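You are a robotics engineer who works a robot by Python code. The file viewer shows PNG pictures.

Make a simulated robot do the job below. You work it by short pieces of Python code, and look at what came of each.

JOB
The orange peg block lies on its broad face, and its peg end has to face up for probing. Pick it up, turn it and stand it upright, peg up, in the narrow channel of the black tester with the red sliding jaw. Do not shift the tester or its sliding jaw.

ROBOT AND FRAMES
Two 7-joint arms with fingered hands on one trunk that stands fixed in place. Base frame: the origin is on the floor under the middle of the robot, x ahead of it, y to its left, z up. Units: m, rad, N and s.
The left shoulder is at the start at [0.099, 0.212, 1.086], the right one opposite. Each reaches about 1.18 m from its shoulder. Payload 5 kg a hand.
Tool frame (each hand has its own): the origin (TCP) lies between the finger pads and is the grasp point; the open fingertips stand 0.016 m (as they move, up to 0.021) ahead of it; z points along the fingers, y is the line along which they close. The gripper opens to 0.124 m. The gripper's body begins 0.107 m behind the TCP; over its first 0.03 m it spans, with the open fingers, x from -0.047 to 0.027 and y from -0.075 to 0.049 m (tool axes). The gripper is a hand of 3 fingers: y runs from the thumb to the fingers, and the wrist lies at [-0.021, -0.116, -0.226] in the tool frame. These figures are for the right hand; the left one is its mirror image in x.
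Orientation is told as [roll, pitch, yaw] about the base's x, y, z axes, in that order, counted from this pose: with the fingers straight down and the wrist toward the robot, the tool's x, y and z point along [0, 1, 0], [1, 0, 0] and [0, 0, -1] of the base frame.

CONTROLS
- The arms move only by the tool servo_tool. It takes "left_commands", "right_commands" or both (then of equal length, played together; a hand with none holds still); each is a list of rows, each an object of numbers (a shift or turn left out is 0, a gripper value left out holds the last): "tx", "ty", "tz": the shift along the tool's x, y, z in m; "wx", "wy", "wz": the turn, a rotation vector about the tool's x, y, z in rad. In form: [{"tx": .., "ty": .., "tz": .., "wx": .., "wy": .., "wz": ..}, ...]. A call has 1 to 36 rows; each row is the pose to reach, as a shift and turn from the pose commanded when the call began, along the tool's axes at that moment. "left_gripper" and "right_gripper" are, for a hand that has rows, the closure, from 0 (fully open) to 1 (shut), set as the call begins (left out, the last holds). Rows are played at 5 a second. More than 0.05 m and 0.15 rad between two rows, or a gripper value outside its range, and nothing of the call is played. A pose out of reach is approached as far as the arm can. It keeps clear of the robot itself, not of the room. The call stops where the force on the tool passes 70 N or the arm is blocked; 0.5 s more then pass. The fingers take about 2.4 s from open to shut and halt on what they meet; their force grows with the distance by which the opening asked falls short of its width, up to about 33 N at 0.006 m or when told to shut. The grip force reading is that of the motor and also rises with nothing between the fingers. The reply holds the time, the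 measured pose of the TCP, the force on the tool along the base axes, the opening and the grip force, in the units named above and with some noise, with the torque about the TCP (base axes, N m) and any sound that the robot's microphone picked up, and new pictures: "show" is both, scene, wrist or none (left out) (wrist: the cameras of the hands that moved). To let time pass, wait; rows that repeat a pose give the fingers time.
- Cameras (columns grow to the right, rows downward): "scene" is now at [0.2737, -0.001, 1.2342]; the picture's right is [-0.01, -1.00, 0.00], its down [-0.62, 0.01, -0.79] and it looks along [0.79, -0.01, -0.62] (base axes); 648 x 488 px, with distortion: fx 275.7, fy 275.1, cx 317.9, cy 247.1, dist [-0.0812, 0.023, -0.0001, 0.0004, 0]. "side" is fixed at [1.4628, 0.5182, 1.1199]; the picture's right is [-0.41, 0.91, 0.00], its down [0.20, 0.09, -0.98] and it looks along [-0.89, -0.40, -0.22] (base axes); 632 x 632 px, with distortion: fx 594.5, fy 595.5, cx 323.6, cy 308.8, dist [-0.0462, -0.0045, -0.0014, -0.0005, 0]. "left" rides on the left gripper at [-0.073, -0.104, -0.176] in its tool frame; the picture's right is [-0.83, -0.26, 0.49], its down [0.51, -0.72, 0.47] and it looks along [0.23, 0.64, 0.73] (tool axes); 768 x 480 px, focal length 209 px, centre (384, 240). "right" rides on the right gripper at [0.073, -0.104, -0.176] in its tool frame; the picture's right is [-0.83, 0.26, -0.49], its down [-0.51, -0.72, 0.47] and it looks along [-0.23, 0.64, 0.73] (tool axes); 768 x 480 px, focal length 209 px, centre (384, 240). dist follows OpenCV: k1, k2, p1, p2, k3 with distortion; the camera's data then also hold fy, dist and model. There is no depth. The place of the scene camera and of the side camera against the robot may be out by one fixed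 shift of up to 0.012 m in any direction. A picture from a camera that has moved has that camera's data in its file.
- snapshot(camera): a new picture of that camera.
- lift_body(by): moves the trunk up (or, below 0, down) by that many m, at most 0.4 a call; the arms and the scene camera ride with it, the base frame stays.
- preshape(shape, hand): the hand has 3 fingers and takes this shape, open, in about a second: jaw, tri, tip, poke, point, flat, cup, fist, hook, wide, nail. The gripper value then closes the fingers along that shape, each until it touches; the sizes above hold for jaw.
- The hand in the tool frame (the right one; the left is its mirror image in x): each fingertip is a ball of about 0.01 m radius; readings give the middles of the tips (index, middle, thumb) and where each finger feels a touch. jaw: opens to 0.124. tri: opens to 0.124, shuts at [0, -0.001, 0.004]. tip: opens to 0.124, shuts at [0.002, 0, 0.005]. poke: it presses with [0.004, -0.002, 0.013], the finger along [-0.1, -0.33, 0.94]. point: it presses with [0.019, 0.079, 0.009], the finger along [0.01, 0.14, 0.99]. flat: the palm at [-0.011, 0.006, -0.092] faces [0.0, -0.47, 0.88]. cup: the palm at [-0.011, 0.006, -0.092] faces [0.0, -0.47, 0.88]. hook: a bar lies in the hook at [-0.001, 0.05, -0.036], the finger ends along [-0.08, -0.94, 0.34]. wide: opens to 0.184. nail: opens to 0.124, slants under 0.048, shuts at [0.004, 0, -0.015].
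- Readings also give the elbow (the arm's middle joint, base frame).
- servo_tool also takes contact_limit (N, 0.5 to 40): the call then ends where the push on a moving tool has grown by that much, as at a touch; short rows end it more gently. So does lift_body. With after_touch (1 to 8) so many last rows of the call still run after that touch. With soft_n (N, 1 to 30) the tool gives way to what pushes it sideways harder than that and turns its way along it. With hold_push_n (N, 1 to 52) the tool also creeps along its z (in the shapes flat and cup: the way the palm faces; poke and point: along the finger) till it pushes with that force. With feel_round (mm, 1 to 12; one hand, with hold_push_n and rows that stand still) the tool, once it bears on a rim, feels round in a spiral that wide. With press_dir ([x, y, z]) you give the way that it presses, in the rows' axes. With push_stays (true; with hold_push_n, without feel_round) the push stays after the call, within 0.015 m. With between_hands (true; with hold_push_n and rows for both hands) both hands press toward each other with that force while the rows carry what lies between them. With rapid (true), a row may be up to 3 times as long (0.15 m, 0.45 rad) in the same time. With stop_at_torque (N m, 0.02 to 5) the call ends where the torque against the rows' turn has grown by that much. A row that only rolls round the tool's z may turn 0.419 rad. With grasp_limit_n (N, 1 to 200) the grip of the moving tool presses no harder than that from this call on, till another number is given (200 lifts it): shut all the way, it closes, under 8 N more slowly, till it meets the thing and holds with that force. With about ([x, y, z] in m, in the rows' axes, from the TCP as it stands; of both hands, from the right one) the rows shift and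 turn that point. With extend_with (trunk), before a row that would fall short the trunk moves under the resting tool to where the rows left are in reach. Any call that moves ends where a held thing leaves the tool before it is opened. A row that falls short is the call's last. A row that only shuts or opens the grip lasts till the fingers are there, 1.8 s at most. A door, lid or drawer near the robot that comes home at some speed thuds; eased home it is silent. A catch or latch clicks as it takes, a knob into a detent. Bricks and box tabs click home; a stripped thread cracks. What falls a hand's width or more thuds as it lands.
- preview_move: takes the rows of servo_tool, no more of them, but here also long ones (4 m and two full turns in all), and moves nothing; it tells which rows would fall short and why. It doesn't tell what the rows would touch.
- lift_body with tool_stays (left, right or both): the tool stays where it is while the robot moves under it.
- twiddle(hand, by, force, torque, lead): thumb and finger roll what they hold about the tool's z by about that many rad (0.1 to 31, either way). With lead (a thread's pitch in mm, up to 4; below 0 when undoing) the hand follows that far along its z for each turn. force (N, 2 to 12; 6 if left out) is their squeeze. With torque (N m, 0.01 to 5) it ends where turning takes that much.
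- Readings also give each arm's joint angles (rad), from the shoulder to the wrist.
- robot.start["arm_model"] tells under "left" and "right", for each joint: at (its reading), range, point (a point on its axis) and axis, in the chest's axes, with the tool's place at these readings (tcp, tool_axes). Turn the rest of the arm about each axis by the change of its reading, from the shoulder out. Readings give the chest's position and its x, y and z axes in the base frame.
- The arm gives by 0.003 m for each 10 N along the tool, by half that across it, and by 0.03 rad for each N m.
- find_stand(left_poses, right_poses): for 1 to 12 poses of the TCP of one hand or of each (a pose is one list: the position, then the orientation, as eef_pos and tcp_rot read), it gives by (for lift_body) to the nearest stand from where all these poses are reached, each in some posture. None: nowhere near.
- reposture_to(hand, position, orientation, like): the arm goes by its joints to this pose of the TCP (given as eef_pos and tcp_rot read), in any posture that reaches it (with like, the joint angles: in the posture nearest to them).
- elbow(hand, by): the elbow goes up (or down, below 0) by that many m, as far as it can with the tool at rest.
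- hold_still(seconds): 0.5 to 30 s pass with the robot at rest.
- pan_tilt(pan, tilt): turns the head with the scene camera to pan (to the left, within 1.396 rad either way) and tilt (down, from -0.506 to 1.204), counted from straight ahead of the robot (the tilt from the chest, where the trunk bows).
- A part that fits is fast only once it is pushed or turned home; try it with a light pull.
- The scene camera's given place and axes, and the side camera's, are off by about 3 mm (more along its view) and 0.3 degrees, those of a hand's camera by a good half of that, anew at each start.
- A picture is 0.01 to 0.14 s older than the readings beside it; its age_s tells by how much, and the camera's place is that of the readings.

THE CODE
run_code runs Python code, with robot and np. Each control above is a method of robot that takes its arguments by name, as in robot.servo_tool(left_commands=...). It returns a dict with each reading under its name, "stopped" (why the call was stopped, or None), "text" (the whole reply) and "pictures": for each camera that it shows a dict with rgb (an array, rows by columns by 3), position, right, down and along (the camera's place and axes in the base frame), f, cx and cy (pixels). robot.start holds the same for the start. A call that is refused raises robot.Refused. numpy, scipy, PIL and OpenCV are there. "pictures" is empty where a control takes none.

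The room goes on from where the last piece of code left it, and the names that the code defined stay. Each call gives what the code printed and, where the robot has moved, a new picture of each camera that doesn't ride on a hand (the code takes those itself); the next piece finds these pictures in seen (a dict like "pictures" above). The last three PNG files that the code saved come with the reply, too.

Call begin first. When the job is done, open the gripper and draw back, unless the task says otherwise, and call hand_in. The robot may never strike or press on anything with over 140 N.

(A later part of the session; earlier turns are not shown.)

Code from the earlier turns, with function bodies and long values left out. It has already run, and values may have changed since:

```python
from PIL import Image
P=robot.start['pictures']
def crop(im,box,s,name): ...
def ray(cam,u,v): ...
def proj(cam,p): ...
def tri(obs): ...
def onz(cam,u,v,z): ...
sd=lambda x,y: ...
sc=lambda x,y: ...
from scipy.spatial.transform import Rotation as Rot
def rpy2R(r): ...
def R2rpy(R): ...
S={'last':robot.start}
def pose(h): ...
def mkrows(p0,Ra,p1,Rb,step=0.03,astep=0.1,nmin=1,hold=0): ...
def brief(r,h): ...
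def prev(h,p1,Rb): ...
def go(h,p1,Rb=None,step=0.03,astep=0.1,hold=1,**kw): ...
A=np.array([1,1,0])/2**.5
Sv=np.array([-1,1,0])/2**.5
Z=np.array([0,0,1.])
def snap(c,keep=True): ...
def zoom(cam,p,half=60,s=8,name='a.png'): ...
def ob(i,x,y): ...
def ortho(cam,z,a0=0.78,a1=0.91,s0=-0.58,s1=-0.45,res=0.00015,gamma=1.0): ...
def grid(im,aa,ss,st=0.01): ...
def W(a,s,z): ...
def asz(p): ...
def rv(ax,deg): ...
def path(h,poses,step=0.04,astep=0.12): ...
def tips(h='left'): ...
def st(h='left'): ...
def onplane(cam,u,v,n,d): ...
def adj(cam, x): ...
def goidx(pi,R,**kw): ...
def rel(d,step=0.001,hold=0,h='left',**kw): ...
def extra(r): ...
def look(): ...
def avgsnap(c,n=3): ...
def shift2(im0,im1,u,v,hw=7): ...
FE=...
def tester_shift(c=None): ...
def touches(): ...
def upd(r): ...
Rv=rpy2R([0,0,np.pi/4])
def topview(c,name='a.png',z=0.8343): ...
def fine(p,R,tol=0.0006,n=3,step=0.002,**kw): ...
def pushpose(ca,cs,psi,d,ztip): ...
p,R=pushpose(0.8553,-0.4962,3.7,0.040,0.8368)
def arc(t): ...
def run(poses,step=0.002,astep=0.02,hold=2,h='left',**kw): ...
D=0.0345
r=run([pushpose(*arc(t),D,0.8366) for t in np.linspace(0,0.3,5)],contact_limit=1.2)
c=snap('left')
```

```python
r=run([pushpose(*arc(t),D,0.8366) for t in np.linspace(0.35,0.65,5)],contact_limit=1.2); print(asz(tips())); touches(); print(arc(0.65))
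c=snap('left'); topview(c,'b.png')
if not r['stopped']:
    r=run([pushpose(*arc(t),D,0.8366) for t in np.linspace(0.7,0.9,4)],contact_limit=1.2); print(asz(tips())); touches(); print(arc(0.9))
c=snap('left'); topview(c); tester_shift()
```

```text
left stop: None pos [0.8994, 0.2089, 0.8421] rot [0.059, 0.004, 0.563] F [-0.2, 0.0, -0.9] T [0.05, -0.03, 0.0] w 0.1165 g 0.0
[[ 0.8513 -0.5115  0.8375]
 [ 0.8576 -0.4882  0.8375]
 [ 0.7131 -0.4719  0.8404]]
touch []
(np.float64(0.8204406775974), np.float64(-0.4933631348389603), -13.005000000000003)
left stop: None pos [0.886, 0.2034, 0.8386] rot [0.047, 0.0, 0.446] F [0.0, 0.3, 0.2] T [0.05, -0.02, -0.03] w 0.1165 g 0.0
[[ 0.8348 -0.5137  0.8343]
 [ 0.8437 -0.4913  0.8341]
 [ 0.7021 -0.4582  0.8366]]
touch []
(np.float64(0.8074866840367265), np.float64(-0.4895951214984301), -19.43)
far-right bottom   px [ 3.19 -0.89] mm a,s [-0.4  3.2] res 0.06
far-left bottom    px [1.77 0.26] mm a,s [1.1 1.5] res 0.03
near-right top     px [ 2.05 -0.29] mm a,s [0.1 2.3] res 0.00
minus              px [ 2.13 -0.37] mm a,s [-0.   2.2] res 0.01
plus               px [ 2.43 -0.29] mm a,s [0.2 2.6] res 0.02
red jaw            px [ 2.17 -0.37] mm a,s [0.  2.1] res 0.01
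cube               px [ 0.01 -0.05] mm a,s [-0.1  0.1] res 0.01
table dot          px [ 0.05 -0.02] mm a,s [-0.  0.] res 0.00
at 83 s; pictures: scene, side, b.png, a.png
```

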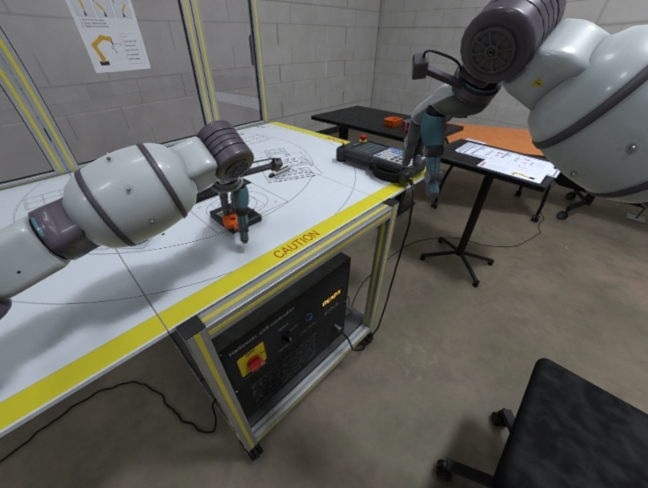

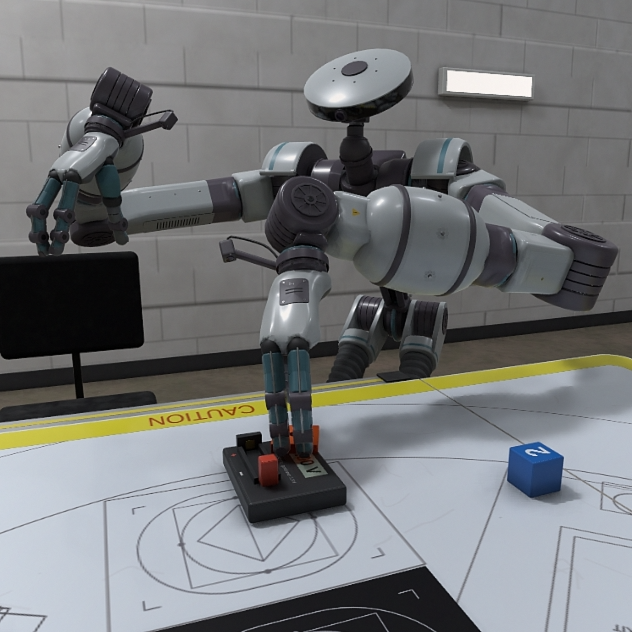

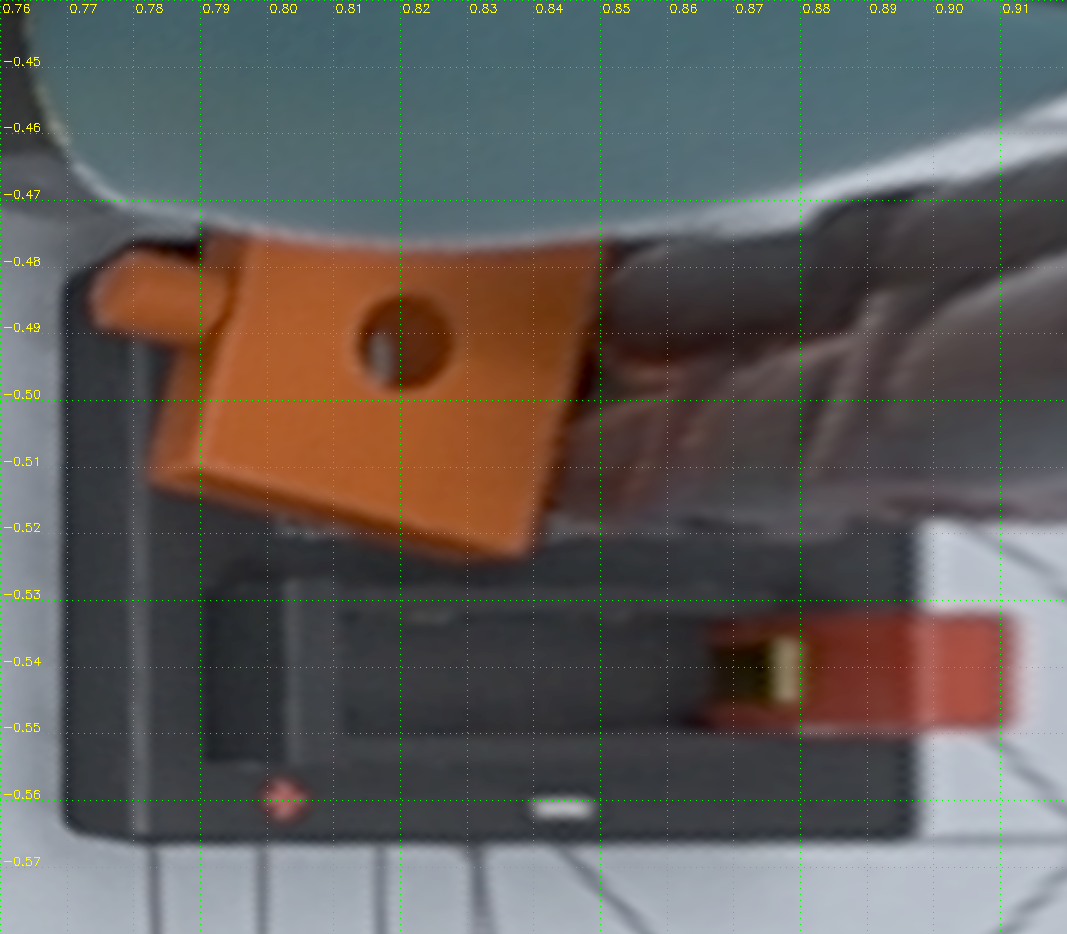

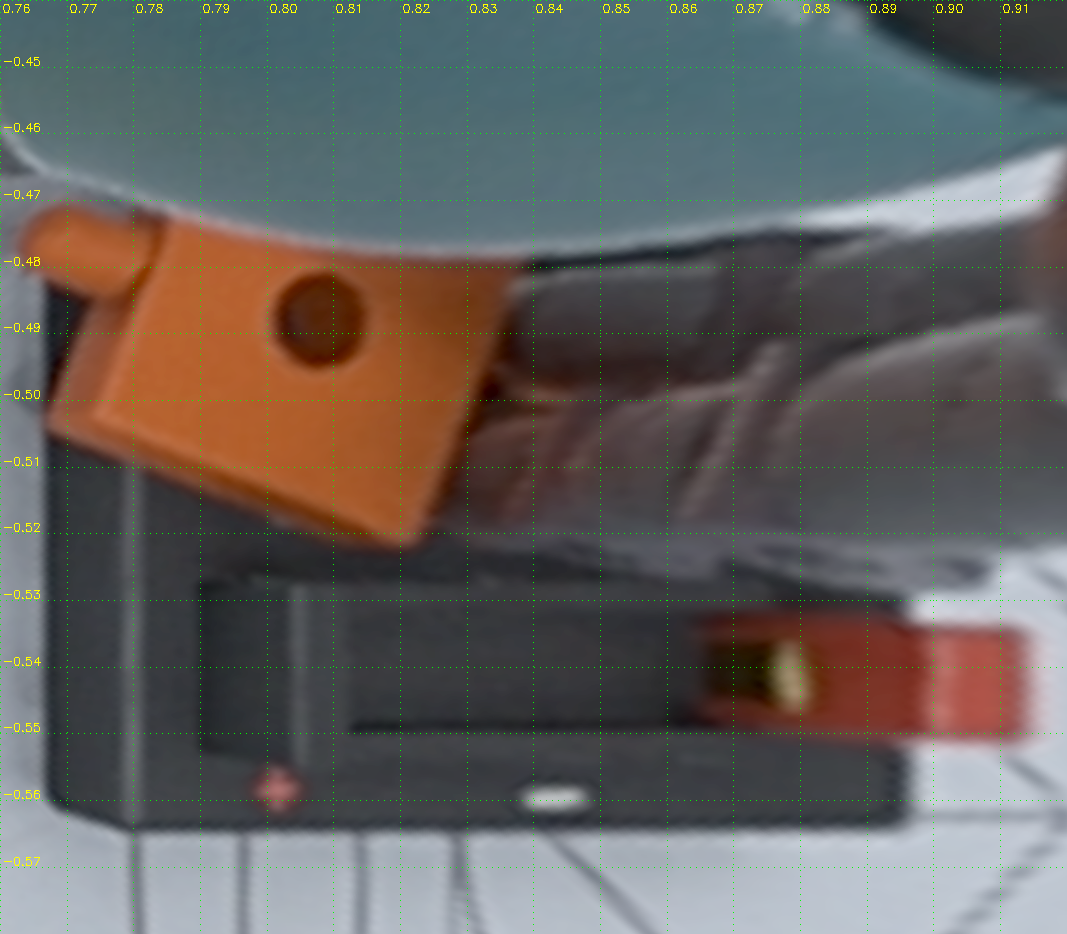

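```python
hd=rv(Z,-18)@A
r=rel(0.002*Z,step=0.001,hold=3); print(asz(tips()))
r=rel(-0.006*hd,step=0.001,hold=3,contact_limit=1.2); print(asz(tips())); touches()
c=snap('left'); topview(c,'b.png')
r=rel(0.004*hd+0.002*Z,step=0.001,hold=1,contact_limit=1.5)
r=rel(0.05*Z,step=0.006,hold=1); 
go('left',W(0.88,-0.43,0.90),Rv,hold=4); c=snap('left'); topview(c); tester_shift()
```

```text
left stop: None pos [0.8847, 0.2026, 0.8408] rot [0.047, 0.001, 0.446] F [-0.4, 0.3, -0.1] T [-0.03, -0.01, 0.02] w 0.1165 g 0.0
[[ 0.8333 -0.5133  0.8365]
 [ 0.8423 -0.4909  0.8362]
 [ 0.7006 -0.4578  0.8389]]
left stop: None pos [0.8796, 0.2008, 0.8421] rot [0.047, 0.001, 0.446] F [0.1, -0.4, -1.3] T [-0.06, 0.01, 0.04] w 0.1165 g 0.0
[[ 0.8284 -0.511   0.8378]
 [ 0.8374 -0.4886  0.8375]
 [ 0.6957 -0.4555  0.8402]]
touch []
left stop: None pos [0.8838, 0.2025, 0.8443] rot [0.047, 0.001, 0.446] F [0.0, 0.3, 0.4] T [0.01, -0.01, 0.04] w 0.1165 g 0.0
left stop: None pos [0.884, 0.203, 0.8944] rot [0.047, 0.0, 0.446] F [0.4, -0.2, 0.1] T [0.02, 0.03, 0.01] w 0.1165 g 0.1
left stop: None pos [0.9246, 0.3164, 0.8991] rot [0.001, -0.002, 0.782] F [-0.1, 0.0, 1.1] T [0.0, -0.02, 0.0] w 0.1165 g 0.0
far-right bottom   px [ 3.17 -0.9 ] mm a,s [-0.5  3.2] res 0.06
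far-left bottom    px [1.71 0.24] mm a,s [1.  1.4] res 0.02
near-right top     px [ 2.05 -0.28] mm a,s [0.1 2.3] res 0.00
minus              px [ 2.12 -0.37] mm a,s [-0.   2.2] res 0.01
plus               px [ 2.44 -0.3 ] mm a,s [0.2 2.7] res 0.03
red jaw            px [ 2.13 -0.42] mm a,s [-0.1  2.1] res 0.01
cube               px [-0.28  0.02] mm a,s [-0.1 -0.3] res 0.08
table dot          px [-0.   -0.04] mm a,s [-0.1  0. ] res 0.01
at 97 s; pictures: scene, side, b.png, a.png
```

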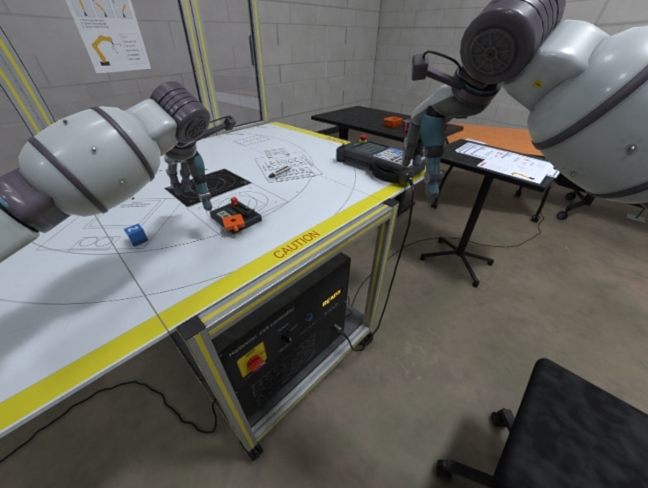

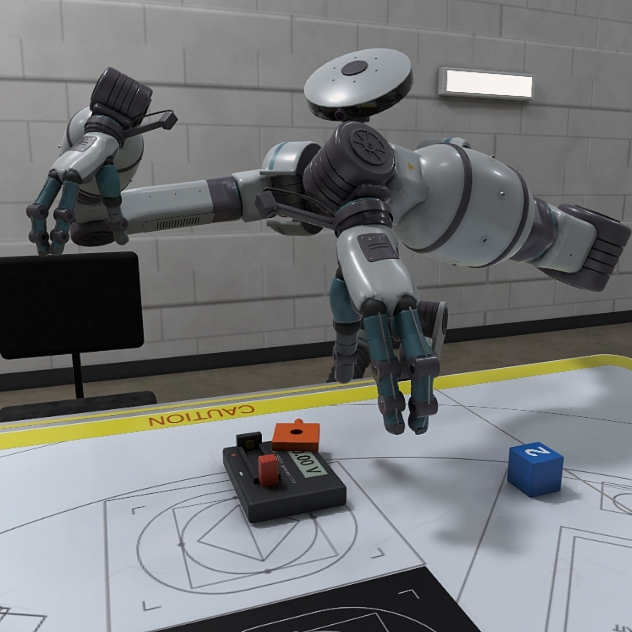

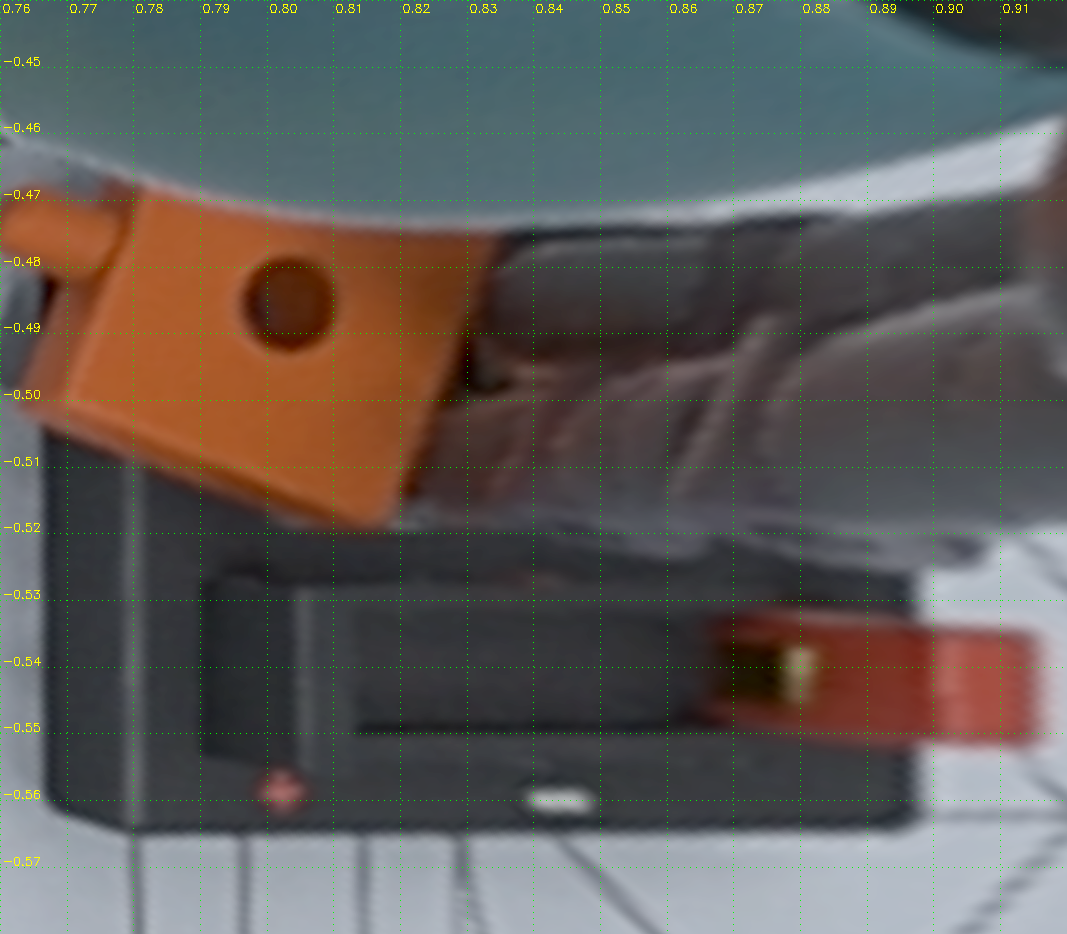

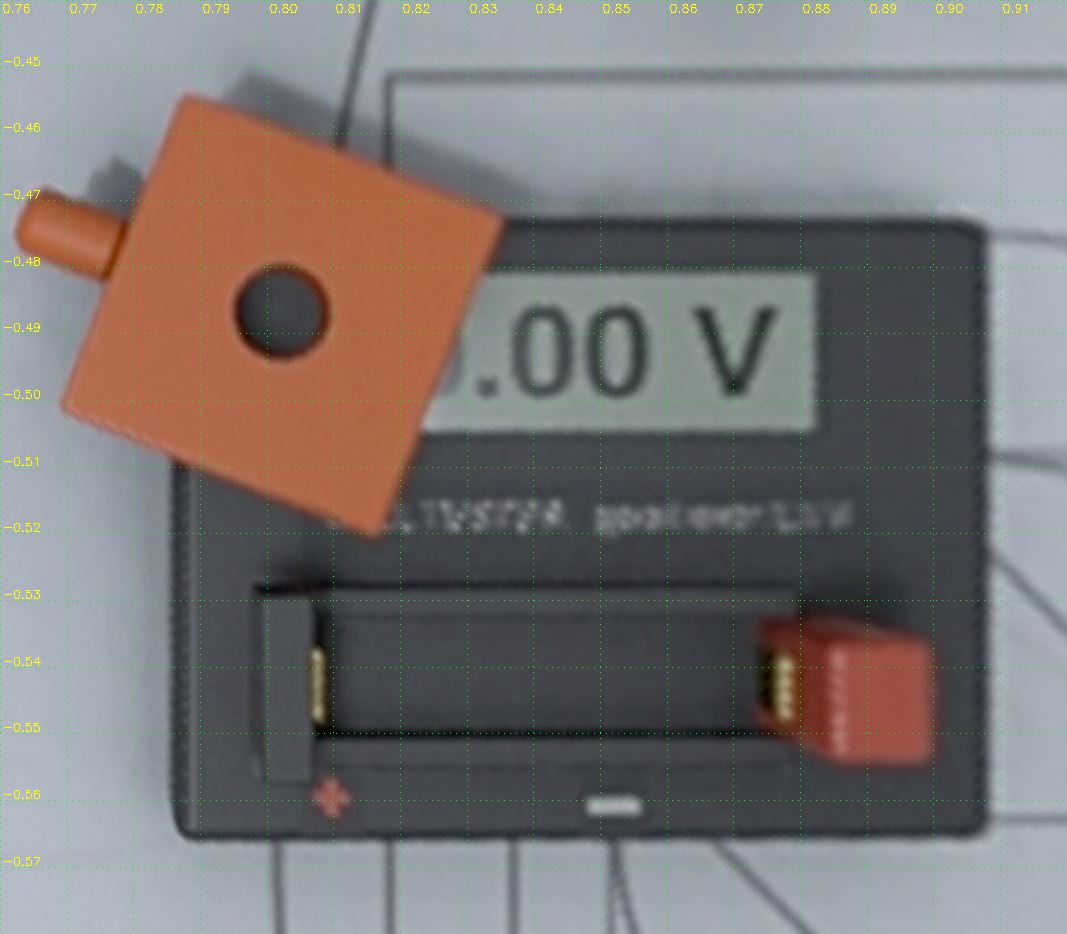

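```python
Rth=rv(A,-25)@rpy2R([0,0,-np.pi/4])
def thumbpose(pt,R): return np.array(pt)-R@np.array(S['last']['left_fingertips'][2]),R
rows=path('left',[thumbpose(W(0.851,-0.445,0.90),Rth),thumbpose(W(0.851,-0.452,0.816),Rth)],0.04,0.12)
pr=robot.preview_move(left_commands=rows); print(pr['text'])
if 'every row is in reach' in pr['text']:
    go('left',*thumbpose(W(0.851,-0.445,0.90),Rth),hold=2); st()
    go('left',*thumbpose(W(0.851,-0.448,0.84),Rth),step=0.008,hold=3,contact_limit=2); st()
    c=snap('left'); Image.fromarray(c['rgb']).save('a.png')
```

```text
every row is in reach
left fingertips at the last pose, as now bent (base frame): [[1.009, 0.185, 0.876], [1.027, 0.201, 0.875], [0.923, 0.283, 0.817]]
left stop: None pos [0.9625, 0.2429, 0.9332] rot [-0.001, -0.443, -0.785] F [0.4, -0.2, 0.1] T [0.0, -0.01, -0.01] w 0.1165 g 0.1
TCP asz [ 0.8523 -0.5088  0.9332] index [ 0.8444 -0.5747  0.9602] thumb [ 0.8526 -0.4442  0.9003] elbow [0.4281, 0.5414, 0.9801] q [1.831, 0.82, -0.948, 1.36, 1.689, -0.836, -0.49]
left stop: None pos [0.9643, 0.2382, 0.8731] rot [-0.001, -0.434, -0.783] F [-0.5, 0.7, -0.6] T [0.0, -0.02, -0.05] w 0.1165 g 0.0
TCP asz [ 0.8503 -0.5134  0.8731] index [ 0.8425 -0.5796  0.8995] thumb [ 0.8504 -0.4485  0.8408] elbow [0.4267, 0.535, 0.9514] q [1.751, 0.805, -0.939, 1.347, 1.677, -0.787, -0.536]
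at 106 s; pictures: scene, side, a.png
```

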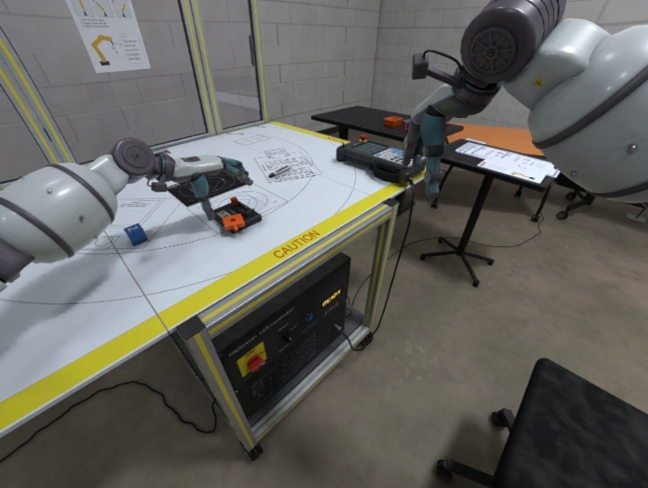

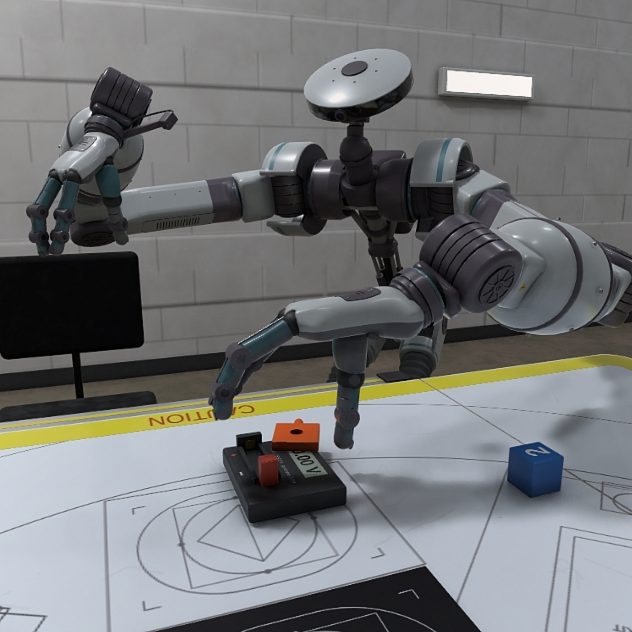

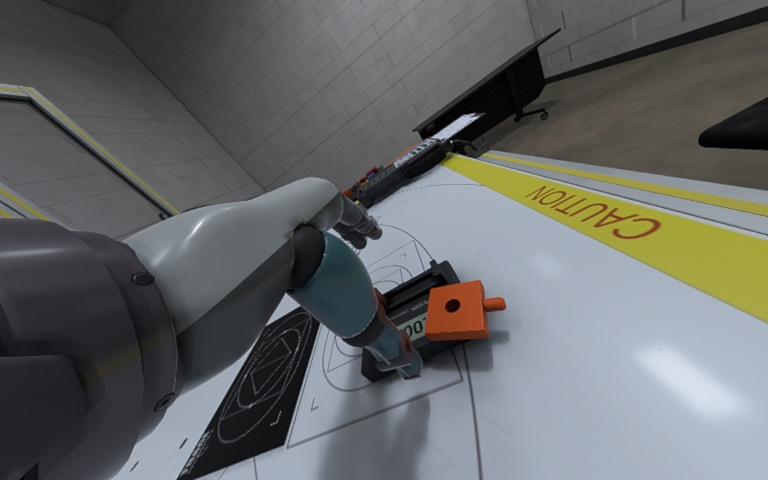

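```python
r=upd(robot.elbow(hand='left',by=0.08)); st()
go('left',*thumbpose(W(0.853,-0.451,0.8165),Rth),step=0.003,hold=3,contact_limit=1.5); st(); touches()
def tshift(n=2):
    c=avgsnap('side',n); o=[]
    for k in ['near-right top','minus','plus','red jaw']:
        u,v,z,hw=FE[k]; d,e=shift2(P['side']['rgb'],c['rgb'],u,v,hw); o.append(asz(onz(c,u+d[0],v+d[1],z)-onz(c,u,v,z))[:2]*1000)
    return np.array(o)
r=rel(-0.004*Sv,step=0.001,hold=3,contact_limit=0.8); st(); touches(); print(tshift().round(1).tolist())
look()
```

```text
TCP asz [ 0.8508 -0.5132  0.8729] index [ 0.8429 -0.5794  0.8993] thumb [ 0.8509 -0.4483  0.8406] elbow [0.426, 0.5585, 1.0282] q [2.011, 0.88, -1.388, 1.347, 1.983, -0.59, -0.618]
left stop: None pos [0.9699, 0.2369, 0.8483] rot [-0.001, -0.434, -0.783] F [0.9, 0.6, 0.0] T [0.01, -0.03, -0.01] w 0.1165 g 0.0
TCP asz [ 0.8533 -0.5183  0.8483] index [ 0.8455 -0.5845  0.8747] thumb [ 0.8535 -0.4534  0.816 ] elbow [0.4285, 0.5565, 1.016] q [1.969, 0.866, -1.367, 1.325, 1.986, -0.578, -0.654]
touch []
left stop: None pos [0.9717, 0.2357, 0.8484] rot [-0.001, -0.434, -0.783] F [-0.4, 0.2, 0.2] T [0.0, 0.01, 0.0] w 0.1165 g 0.2
TCP asz [ 0.8538 -0.5204  0.8484] index [ 0.8459 -0.5866  0.8748] thumb [ 0.8539 -0.4555  0.8161] elbow [0.4316, 0.5489, 1.0148] q [1.969, 0.859, -1.367, 1.319, 1.984, -0.579, -0.654]
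touch []
[[1.8, 2.2], [-0.4, 2.2], [0.2, 2.6], [1.2, 2.1]]
a.png origin 308 211 scale 7
b.png origin 218 373 scale 7
at 114 s; pictures: scene, side, a.png, b.png
```

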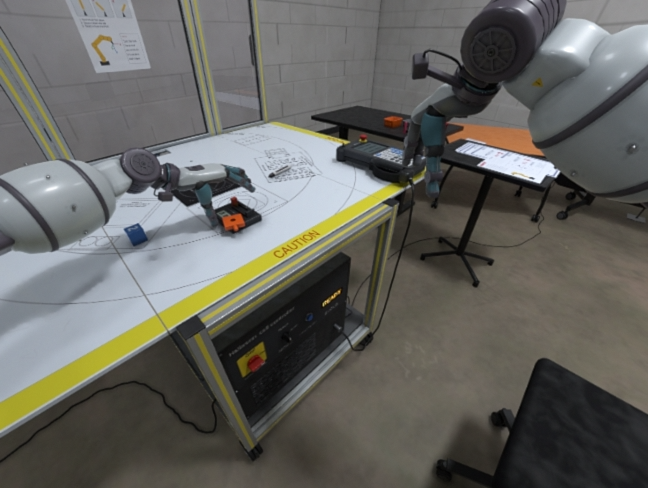

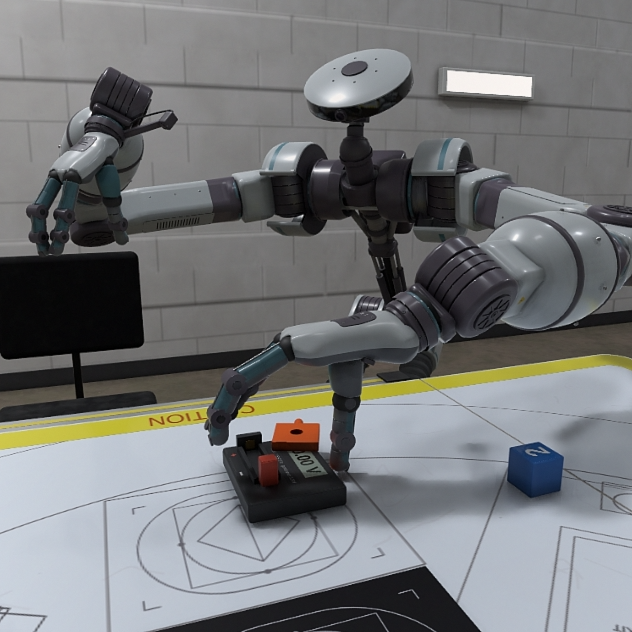

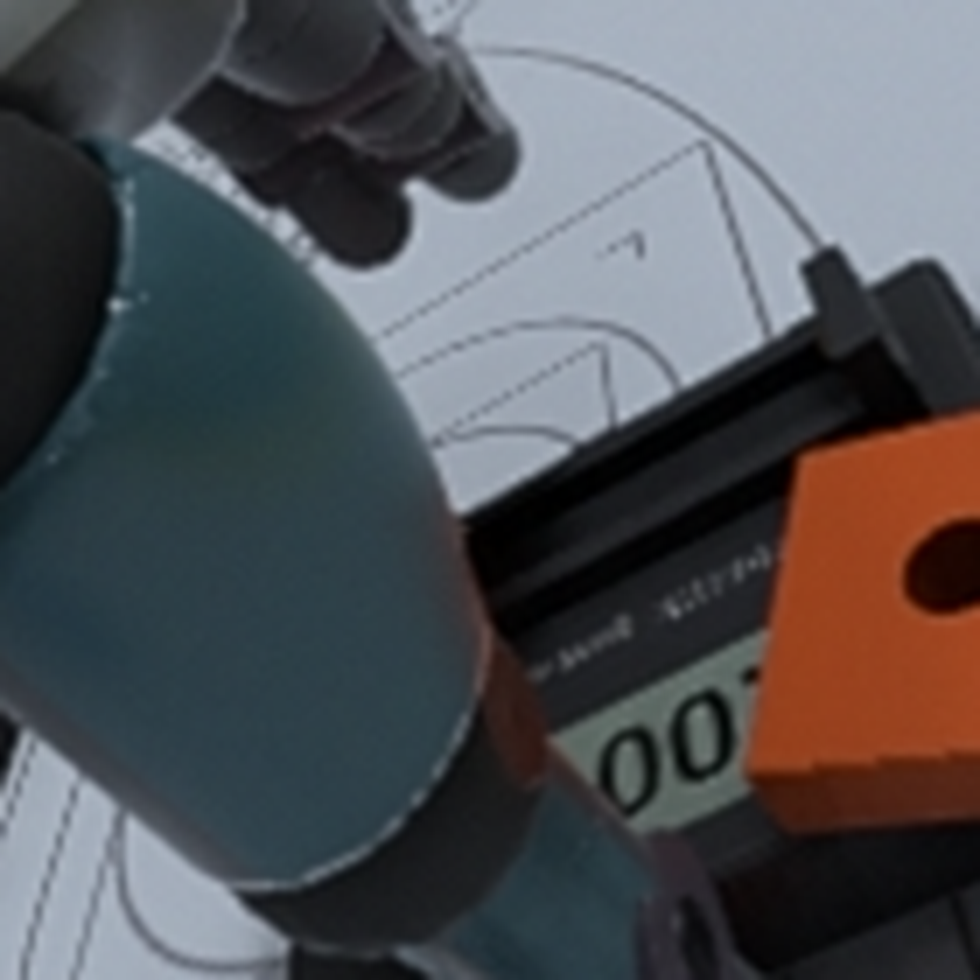

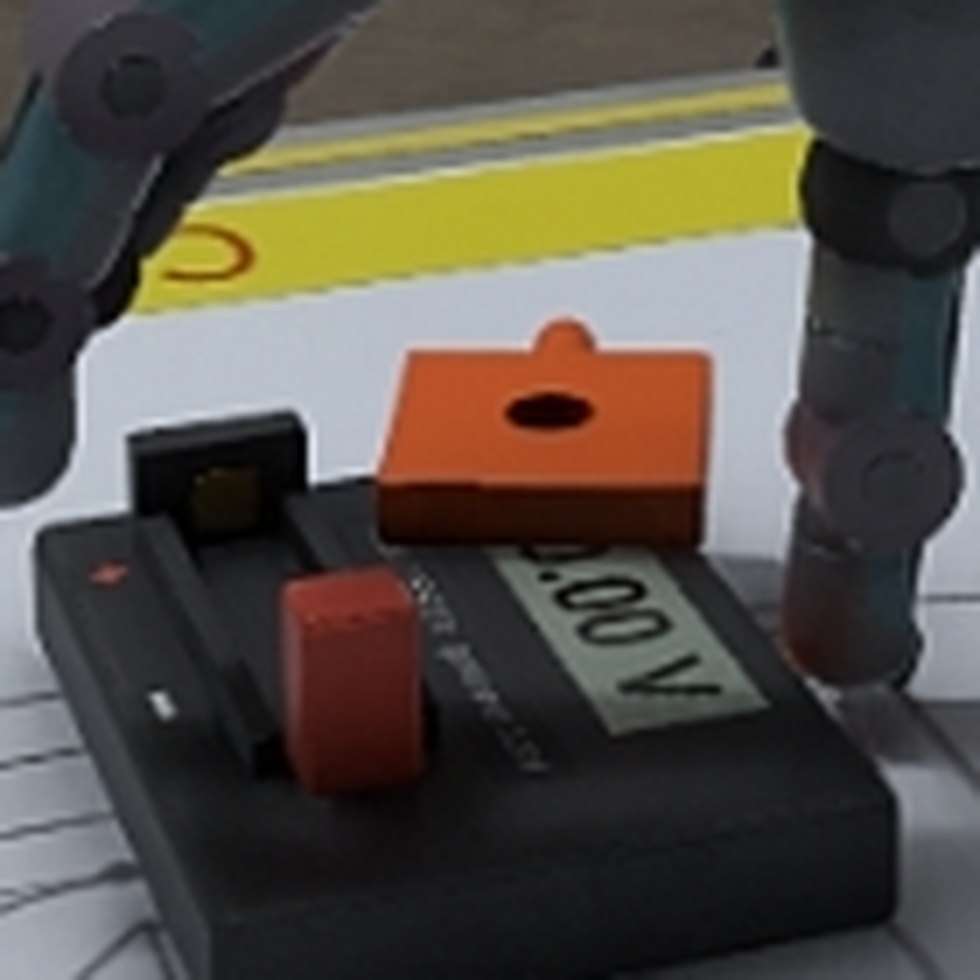

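```python
for i in range(18):
    p,R=pose('left')
    r=upd(robot.servo_tool(left_commands=mkrows(p,R,p-0.0006*Sv,R,0.0003,hold=2),contact_limit=4))
    sh=tshift(1); th=asz(tips()[2])
    print(i,th,r.get('left_mean force'),r.get('left_touch'),sh[:,1].round(2),r['stopped'])
    if np.mean(sh[1:,1])<0.5 or th[1]<-0.467 or r['stopped']: break
```

```text
0 [ 0.8528 -0.456   0.8167] [-0.11, -0.16, 0.36] None [2.25 2.2  2.64 2.15] None
1 [ 0.8528 -0.456   0.8167] [-0.07, -0.17, 0.31] None [2.26 2.2  2.64 2.15] None
2 [ 0.8521 -0.4563  0.8167] [-0.14, 0.14, -0.3] None [2.28 2.21 2.6  2.15] None
3 [ 0.853  -0.457   0.8164] [-0.06, -0.21, 0.05] None [2.3  2.2  2.62 2.16] None
4 [ 0.8531 -0.4583  0.8167] [0.21, -0.1, 0.16] None [2.34 2.2  2.6  2.15] None
5 [ 0.8531 -0.4583  0.8162] [0.25, 0.68, 0.07] None [2.37 2.19 2.61 2.19] None
6 [ 0.8532 -0.4579  0.816 ] [-0.16, -0.37, 0.18] None [2.31 2.2  2.65 2.14] None
7 [ 0.8525 -0.4591  0.8163] [-0.54, -0.06, -0.34] [None, None, [-0.0002, -0.063, 0.0063]] [2.32 2.19 2.63 2.18] None
8 [ 0.851  -0.4634  0.8182] [-0.34, 0.56, -0.44] [None, None, [-0.0011, -0.0596, 0.0061]] [-1.88 -2.17 -1.76 -2.47] None
at 126 s; pictures: scene, side
```

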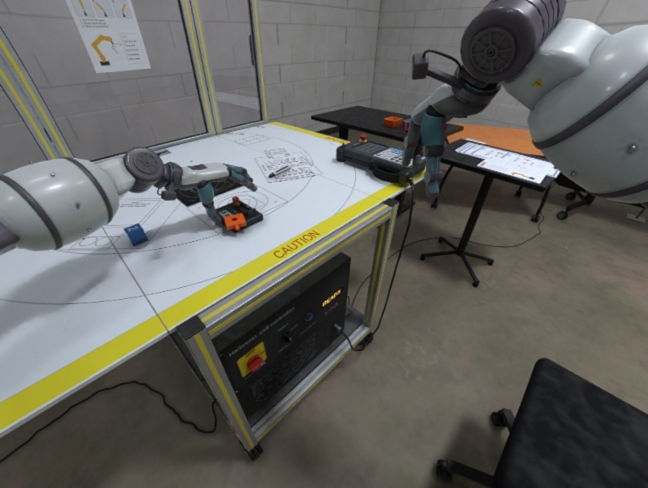

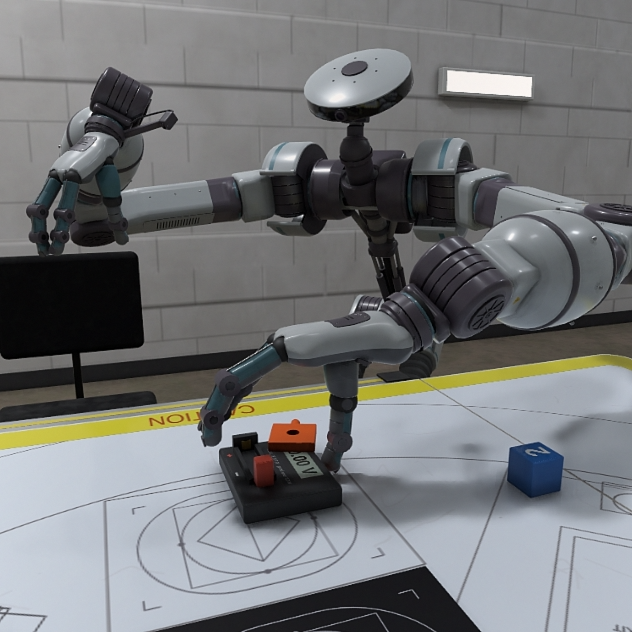

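```python
print(r['text'])
r=rel(0.008*Sv,step=0.002,hold=3); st(); extra(r)
r=rel(0.07*Z+0.005*Sv,step=0.01,hold=2); st(); extra(r)
tester_shift()
```

```text
time_s: 126.3
left_eef_pos: [0.9745, 0.2311, 0.8489]
left_tcp_rot: [-0.001, -0.434, -0.783]
left_ft_force: [-0.2, 0.0, 0.7]
left_mean force: [-0.34, 0.56, -0.44]
left_ft_torque: [-0.03, 0.02, -0.02]
left_width: 0.1122
left_grasp_force: 0.1
left_shape: jaw
left_fingertips: [[-0.008, 0.0711, 0.0039], [0.0161, 0.0721, 0.0053], [-0.0013, -0.0694, 0.0017]]
left_touch: [-, -, [-0.0011, -0.0596, 0.0061]]
left_joint angles: [1.983, 0.846, -1.386, 1.306, 1.998, -0.572, -0.66]
left_elbow: [0.4352, 0.5478, 1.0182]
right_eef_pos: [0.7821, -0.2053, 1.0205]
right_tcp_rot: [-0.001, 0.0, 0.002]
right_ft_force: [-0.5, -0.1, -0.5]
right_mean force: [-0.09, -0.08, -0.23]
right_ft_torque: [-0.03, 0.02, -0.01]
right_width: 0.1237
right_grasp_force: 0.2
right_shape: jaw
right_fingertips: [[0.0092, 0.0704, 0.0044], [-0.016, 0.0723, 0.0045], [-0.0005, -0.0718, 0.0013]]
right_joint angles: [1.976, 0.822, -0.916, 1.913, -2.11, 1.695, -2.278]
right_elbow: [0.444, -0.5434, 1.0317]
left joints allow a turn about the tool's z of: [1.745, -0.175]
trunk travel left (down, up): [-0.274, 0.289]
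chest position: [0.0832, -0.0005, 1.0975]
chest axes: [[0.8076, 0.0, -0.5898], [0.0, 1.0, -0.0001], [0.5898, 0.0, 0.8076]]
head pan, tilt: [-0.01, 0.663]
left stop: None pos [0.9688, 0.2383, 0.8481] rot [-0.001, -0.434, -0.783] F [1.0, 0.4, 0.6] T [0.02, 0.02, -0.01] w 0.1166 g 0.2
TCP asz [ 0.8535 -0.5165  0.8481] index [ 0.8457 -0.5827  0.8745] thumb [ 0.8541 -0.4527  0.8154] elbow [0.4299, 0.5537, 1.014] q [1.977, 0.864, -1.381, 1.321, 1.998, -0.572, -0.661]
['time_s: 129.9', 'left_mean force: [0.15, -0.19, 0.16]', 'left_width: 0.1166', 'left_grasp_force: 0.2', 'left_fingertips: [[-0.008, 0.0711, 0.0039], [0.0161, 0.0721, 0.0053], [0.0007, -0.0717, 0.0028]]', "left joints allow a turn about the tool's z of: [2.269, -0.175]"]
left stop: None pos [0.9653, 0.2401, 0.9187] rot [-0.001, -0.434, -0.783] F [0.3, 0.9, 0.2] T [0.03, 0.02, -0.01] w 0.1166 g 0.2
TCP asz [ 0.8523 -0.5128  0.9187] index [ 0.8445 -0.579   0.9451] thumb [ 0.8529 -0.4489  0.886 ] elbow [0.4277, 0.56, 1.051] q [2.084, 0.885, -1.395, 1.351, 1.976, -0.639, -0.569]
['time_s: 132.0', 'left_mean force: [0.04, 0.0, 0.4]', 'left_width: 0.1166', 'left_grasp_force: 0.2', 'left_fingertips: [[-0.008, 0.0711, 0.0039], [0.0161, 0.0721, 0.0053], [0.0007, -0.0717, 0.0028]]', "left joints allow a turn about the tool's z of: [2.269, -0.175]"]
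far-right bottom   px [-3.59  0.47] mm a,s [-0.4 -3.4] res 0.02
far-left bottom    px [-3.84  0.41] mm a,s [-0.6 -3.9] res 0.05
near-right top     px [-2.92  0.21] mm a,s [-0.6 -3.2] res 0.00
minus              px [-3.53  0.36] mm a,s [-0.5 -3.6] res 0.01
plus               px [-2.74  0.3 ] mm a,s [-0.3 -3. ] res 0.04
red jaw            px [-3.82  0.49] mm a,s [-0.3 -3.7] res 0.03
cube               px [-0.1   0.01] mm a,s [-0.  -0.1] res 0.16
table dot          px [ 0.   -0.01] mm a,s [-0.  0.] res 0.00
at 132 s; pictures: scene, side
```

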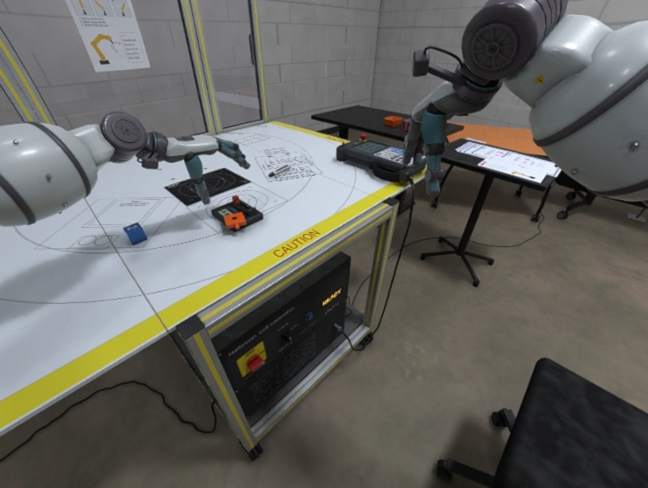

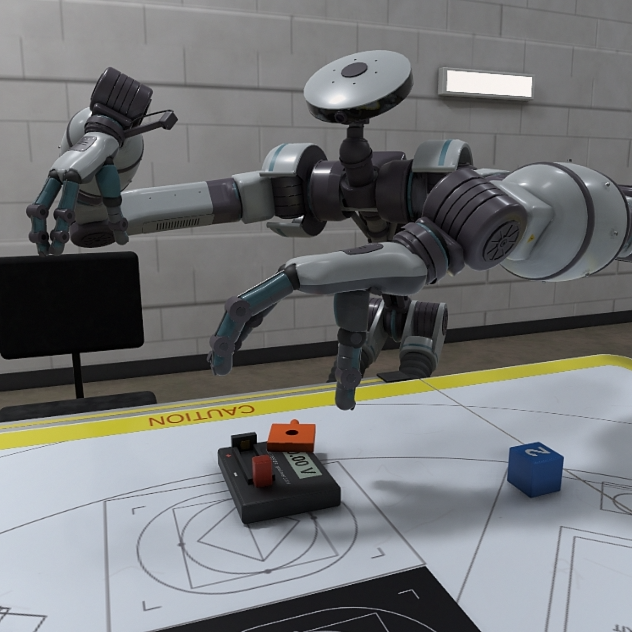

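```python
rows=path('left',[thumbpose(W(0.853,-0.60,0.89),Rth),thumbpose(W(0.853,-0.60,0.816),Rth)],0.04,0.12)
pr=robot.preview_move(left_commands=rows); print(pr['text'])
if 'every row is in reach' in pr['text']:
    go('left',*thumbpose(W(0.853,-0.602,0.89),Rth),step=0.02,hold=3); st()
    go('left',*thumbpose(W(0.853,-0.602,0.845),Rth),step=0.006,hold=3,contact_limit=1.5); st()
    c=snap('left'); Image.fromarray(c['rgb']).save('a.png')
    c=snap('side',False); zoom(c,W(0.845,-0.55,0.845),80,6,'b.png')
```

```text
every row is in reach
left fingertips at the last pose, as now bent (base frame): [[1.113, 0.081, 0.874], [1.131, 0.097, 0.874], [1.026, 0.18, 0.816]]
left stop: None pos [1.0728, 0.133, 0.9221] rot [-0.001, -0.434, -0.783] F [0.1, -0.1, 0.4] T [-0.01, 0.03, 0.01] w 0.1166 g 0.1
TCP asz [ 0.8526 -0.6645  0.9221] index [ 0.8448 -0.7307  0.9485] thumb [ 0.8532 -0.6007  0.8894] elbow [0.5267, 0.4271, 1.0505] q [2.107, 0.538, -1.374, 0.946, 1.981, -0.675, -0.648]
left stop: None pos [1.073, 0.1312, 0.8791] rot [-0.001, -0.434, -0.783] F [0.7, -0.3, -0.2] T [0.01, 0.02, 0.0] w 0.1166 g 0.1
TCP asz [ 0.8515 -0.666   0.8791] index [ 0.8437 -0.7321  0.9055] thumb [ 0.852  -0.6021  0.8464] elbow [0.5247, 0.4236, 1.0253] q [2.051, 0.532, -1.363, 0.941, 1.988, -0.642, -0.693]
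b.png origin 162 371 scale 6
at 140 s; pictures: scene, side, a.png, b.png
```

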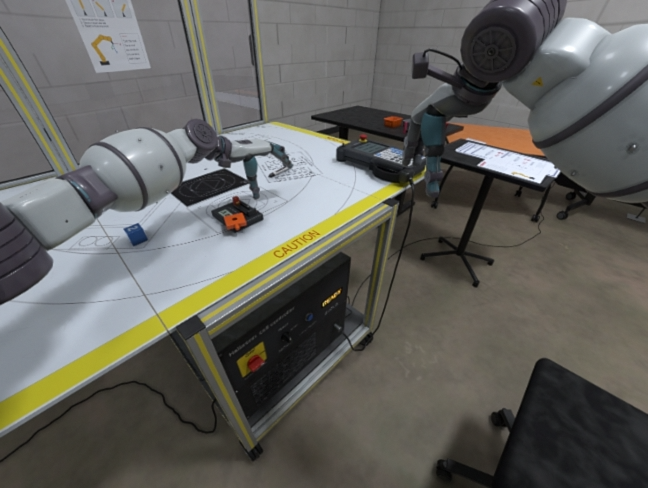

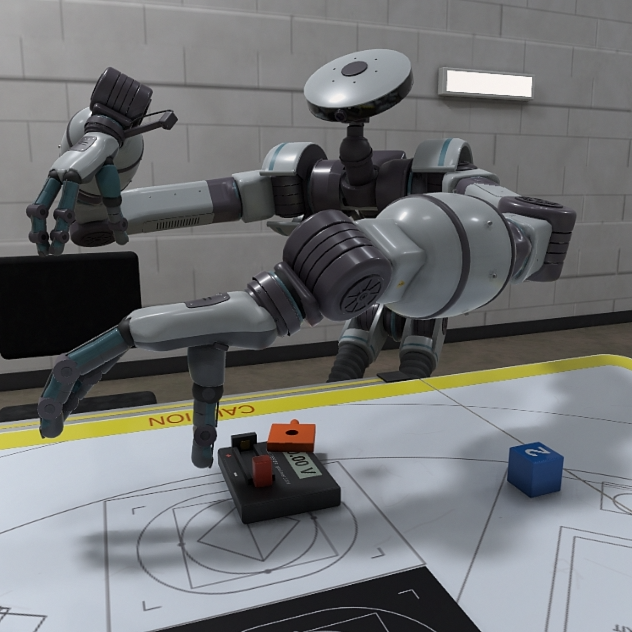

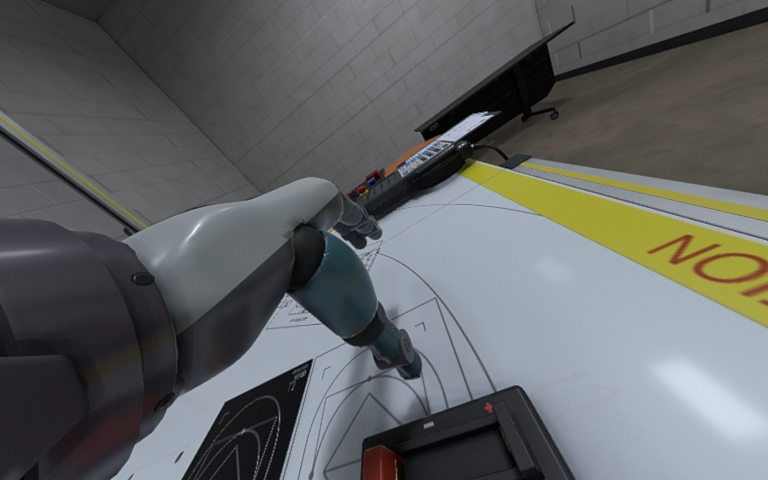

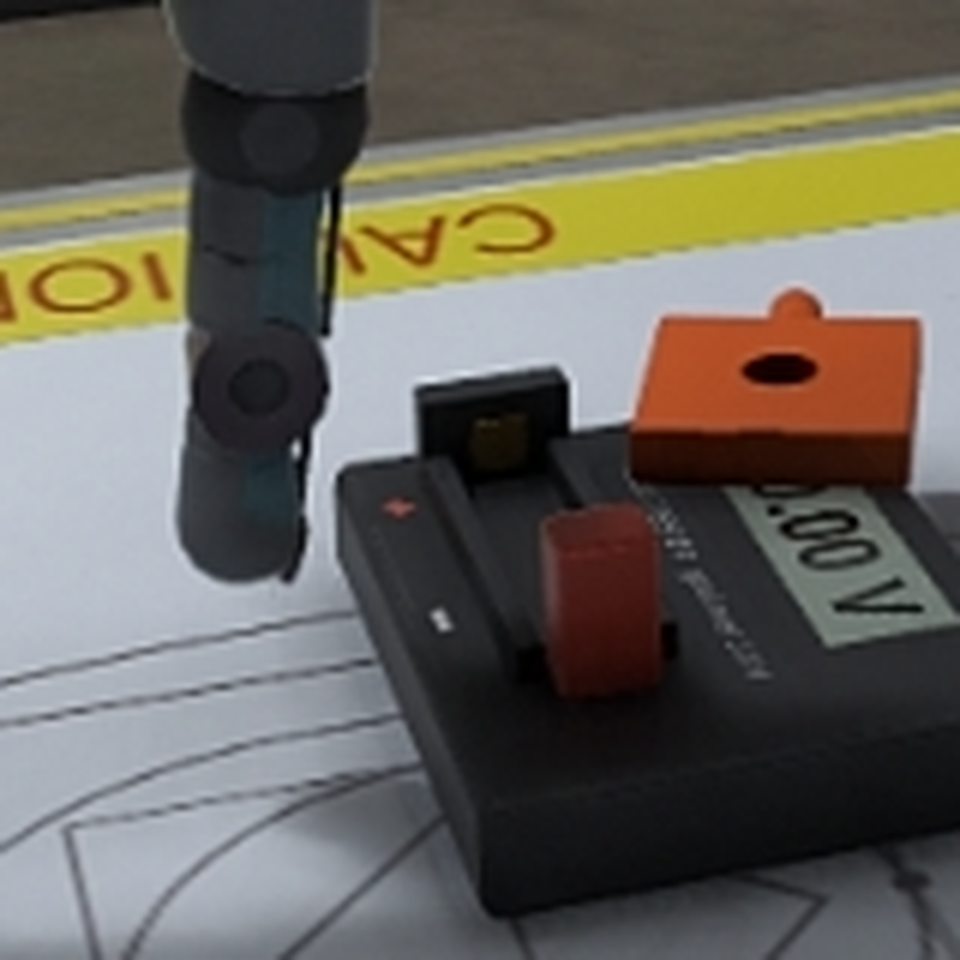

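```python
go('left',*thumbpose(W(0.853,-0.597,0.8168),Rth),step=0.003,hold=3,contact_limit=1.5); st(); touches()
def tshift(n=1,keys=('minus','red jaw','far-right bottom','plus')):
    c=avgsnap('side',n); o=[]
    for k in keys:
        u,v,z,hw=FE[k]; d,e=shift2(P['side']['rgb'],c['rgb'],u,v,hw); o.append(asz(onz(c,u+d[0],v+d[1],z)-onz(c,u,v,z))[:2]*1000)
    return np.array(o)
def creep(d,nmax,cond):
    for i in range(nmax):
        p,R=pose('left')
        r=upd(robot.servo_tool(left_commands=mkrows(p,R,p+d,R,np.linalg.norm(d)/2+1e-6,hold=2),contact_limit=3))
        sh=tshift(1); th=asz(tips()[2])
        print(i,th,r['left_fingertips'][2],r.get('left_mean force'),r.get('left_touch'),sh[:,1].round(2),r['stopped'])
        if cond(sh,r) or r['stopped']: break
creep(0.0008*Sv,18,lambda sh,r: np.median(sh[:,1])>-3.1 or r.get('left_touch'))
```

```text
left stop: None pos [1.0715, 0.1352, 0.8479] rot [0.004, -0.439, -0.788] F [-0.4, 0.8, -0.5] T [-0.01, -0.02, -0.03] w 0.1166 g 0.0
TCP asz [ 0.8533 -0.6621  0.8479] index [ 0.8451 -0.7281  0.8746] thumb [ 0.8541 -0.5984  0.8149] elbow [0.5187, 0.425, 1.0079] q [2.002, 0.536, -1.335, 0.944, 1.984, -0.62, -0.733]
touch []
0 [ 0.8532 -0.5986  0.813 ] [0.0007, -0.0717, 0.0028] [-0.11, 0.06, -0.46] None [-3.49 -3.44 -3.51 -2.87] None
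1 [ 0.8542 -0.5955  0.8156] [0.0007, -0.0717, 0.0028] [-0.4, -0.03, 0.02] None [-3.46 -3.42 -3.49 -2.84] None
2 [ 0.8542 -0.5955  0.8155] [0.0007, -0.0717, 0.0028] [-0.31, 0.13, 0.1] None [-3.46 -3.41 -3.5  -2.86] None
3 [ 0.8544 -0.5928  0.8156] [0.0007, -0.0717, 0.0028] [0.41, -0.16, 0.27] None [-3.42 -3.46 -3.5  -2.71] None
4 [ 0.8543 -0.5928  0.8156] [0.0007, -0.0717, 0.0028] [0.27, -0.31, 0.26] None [-3.42 -3.37 -3.47 -2.7 ] None
5 [ 0.855  -0.5934  0.8158] [0.0007, -0.0717, 0.0028] [-0.09, -0.14, -0.21] None [-3.4  -3.43 -3.48 -2.68] None
6 [ 0.8539 -0.5931  0.8149] [0.0007, -0.0717, 0.0028] [-0.13, -0.28, -0.07] None [-3.35 -3.61 -3.49 -2.16] None
7 [ 0.8539 -0.5914  0.8146] [0.0007, -0.0717, 0.0028] [-0.02, 0.19, -0.27] None [-2.88 -3.69 -3.47 -1.87] None
8 [ 0.854  -0.5914  0.8144] [0.0007, -0.0717, 0.0028] [-0.16, 0.49, 0.23] None [-2.88 -3.6  -3.46 -1.84] None
9 [ 0.8538 -0.5908  0.8145] [0.0007, -0.0717, 0.0028] [0.24, -0.11, -0.36] None [-2.88 -3.54 -3.47 -1.35] None
10 [ 0.8529 -0.5897  0.8147] [0.0007, -0.0717, 0.0028] [-0.47, 0.19, -0.14] None [-2.89 -3.53 -3.44 -1.1 ] None
11 [ 0.8527 -0.5897  0.8147] [0.0007, -0.0717, 0.0028] [0.33, -0.1, 0.35] None [-2.89 -3.56 -3.47 -0.31] None
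12 [ 0.854  -0.5893  0.8143] [0.0007, -0.0717, 0.0028] [-0.23, 0.15, 0.4] None [-2.89 -3.95 -3.44 -0.62] None
13 [ 0.8541 -0.5872  0.8139] [0.0007, -0.0717, 0.0028] [0.3, -0.58, 0.34] [None, None, [-0.0007, -0.079, -0.0104]] [-1.93 -2.39 -2.26  1.27] None
at 161 s; pictures: scene, side
```

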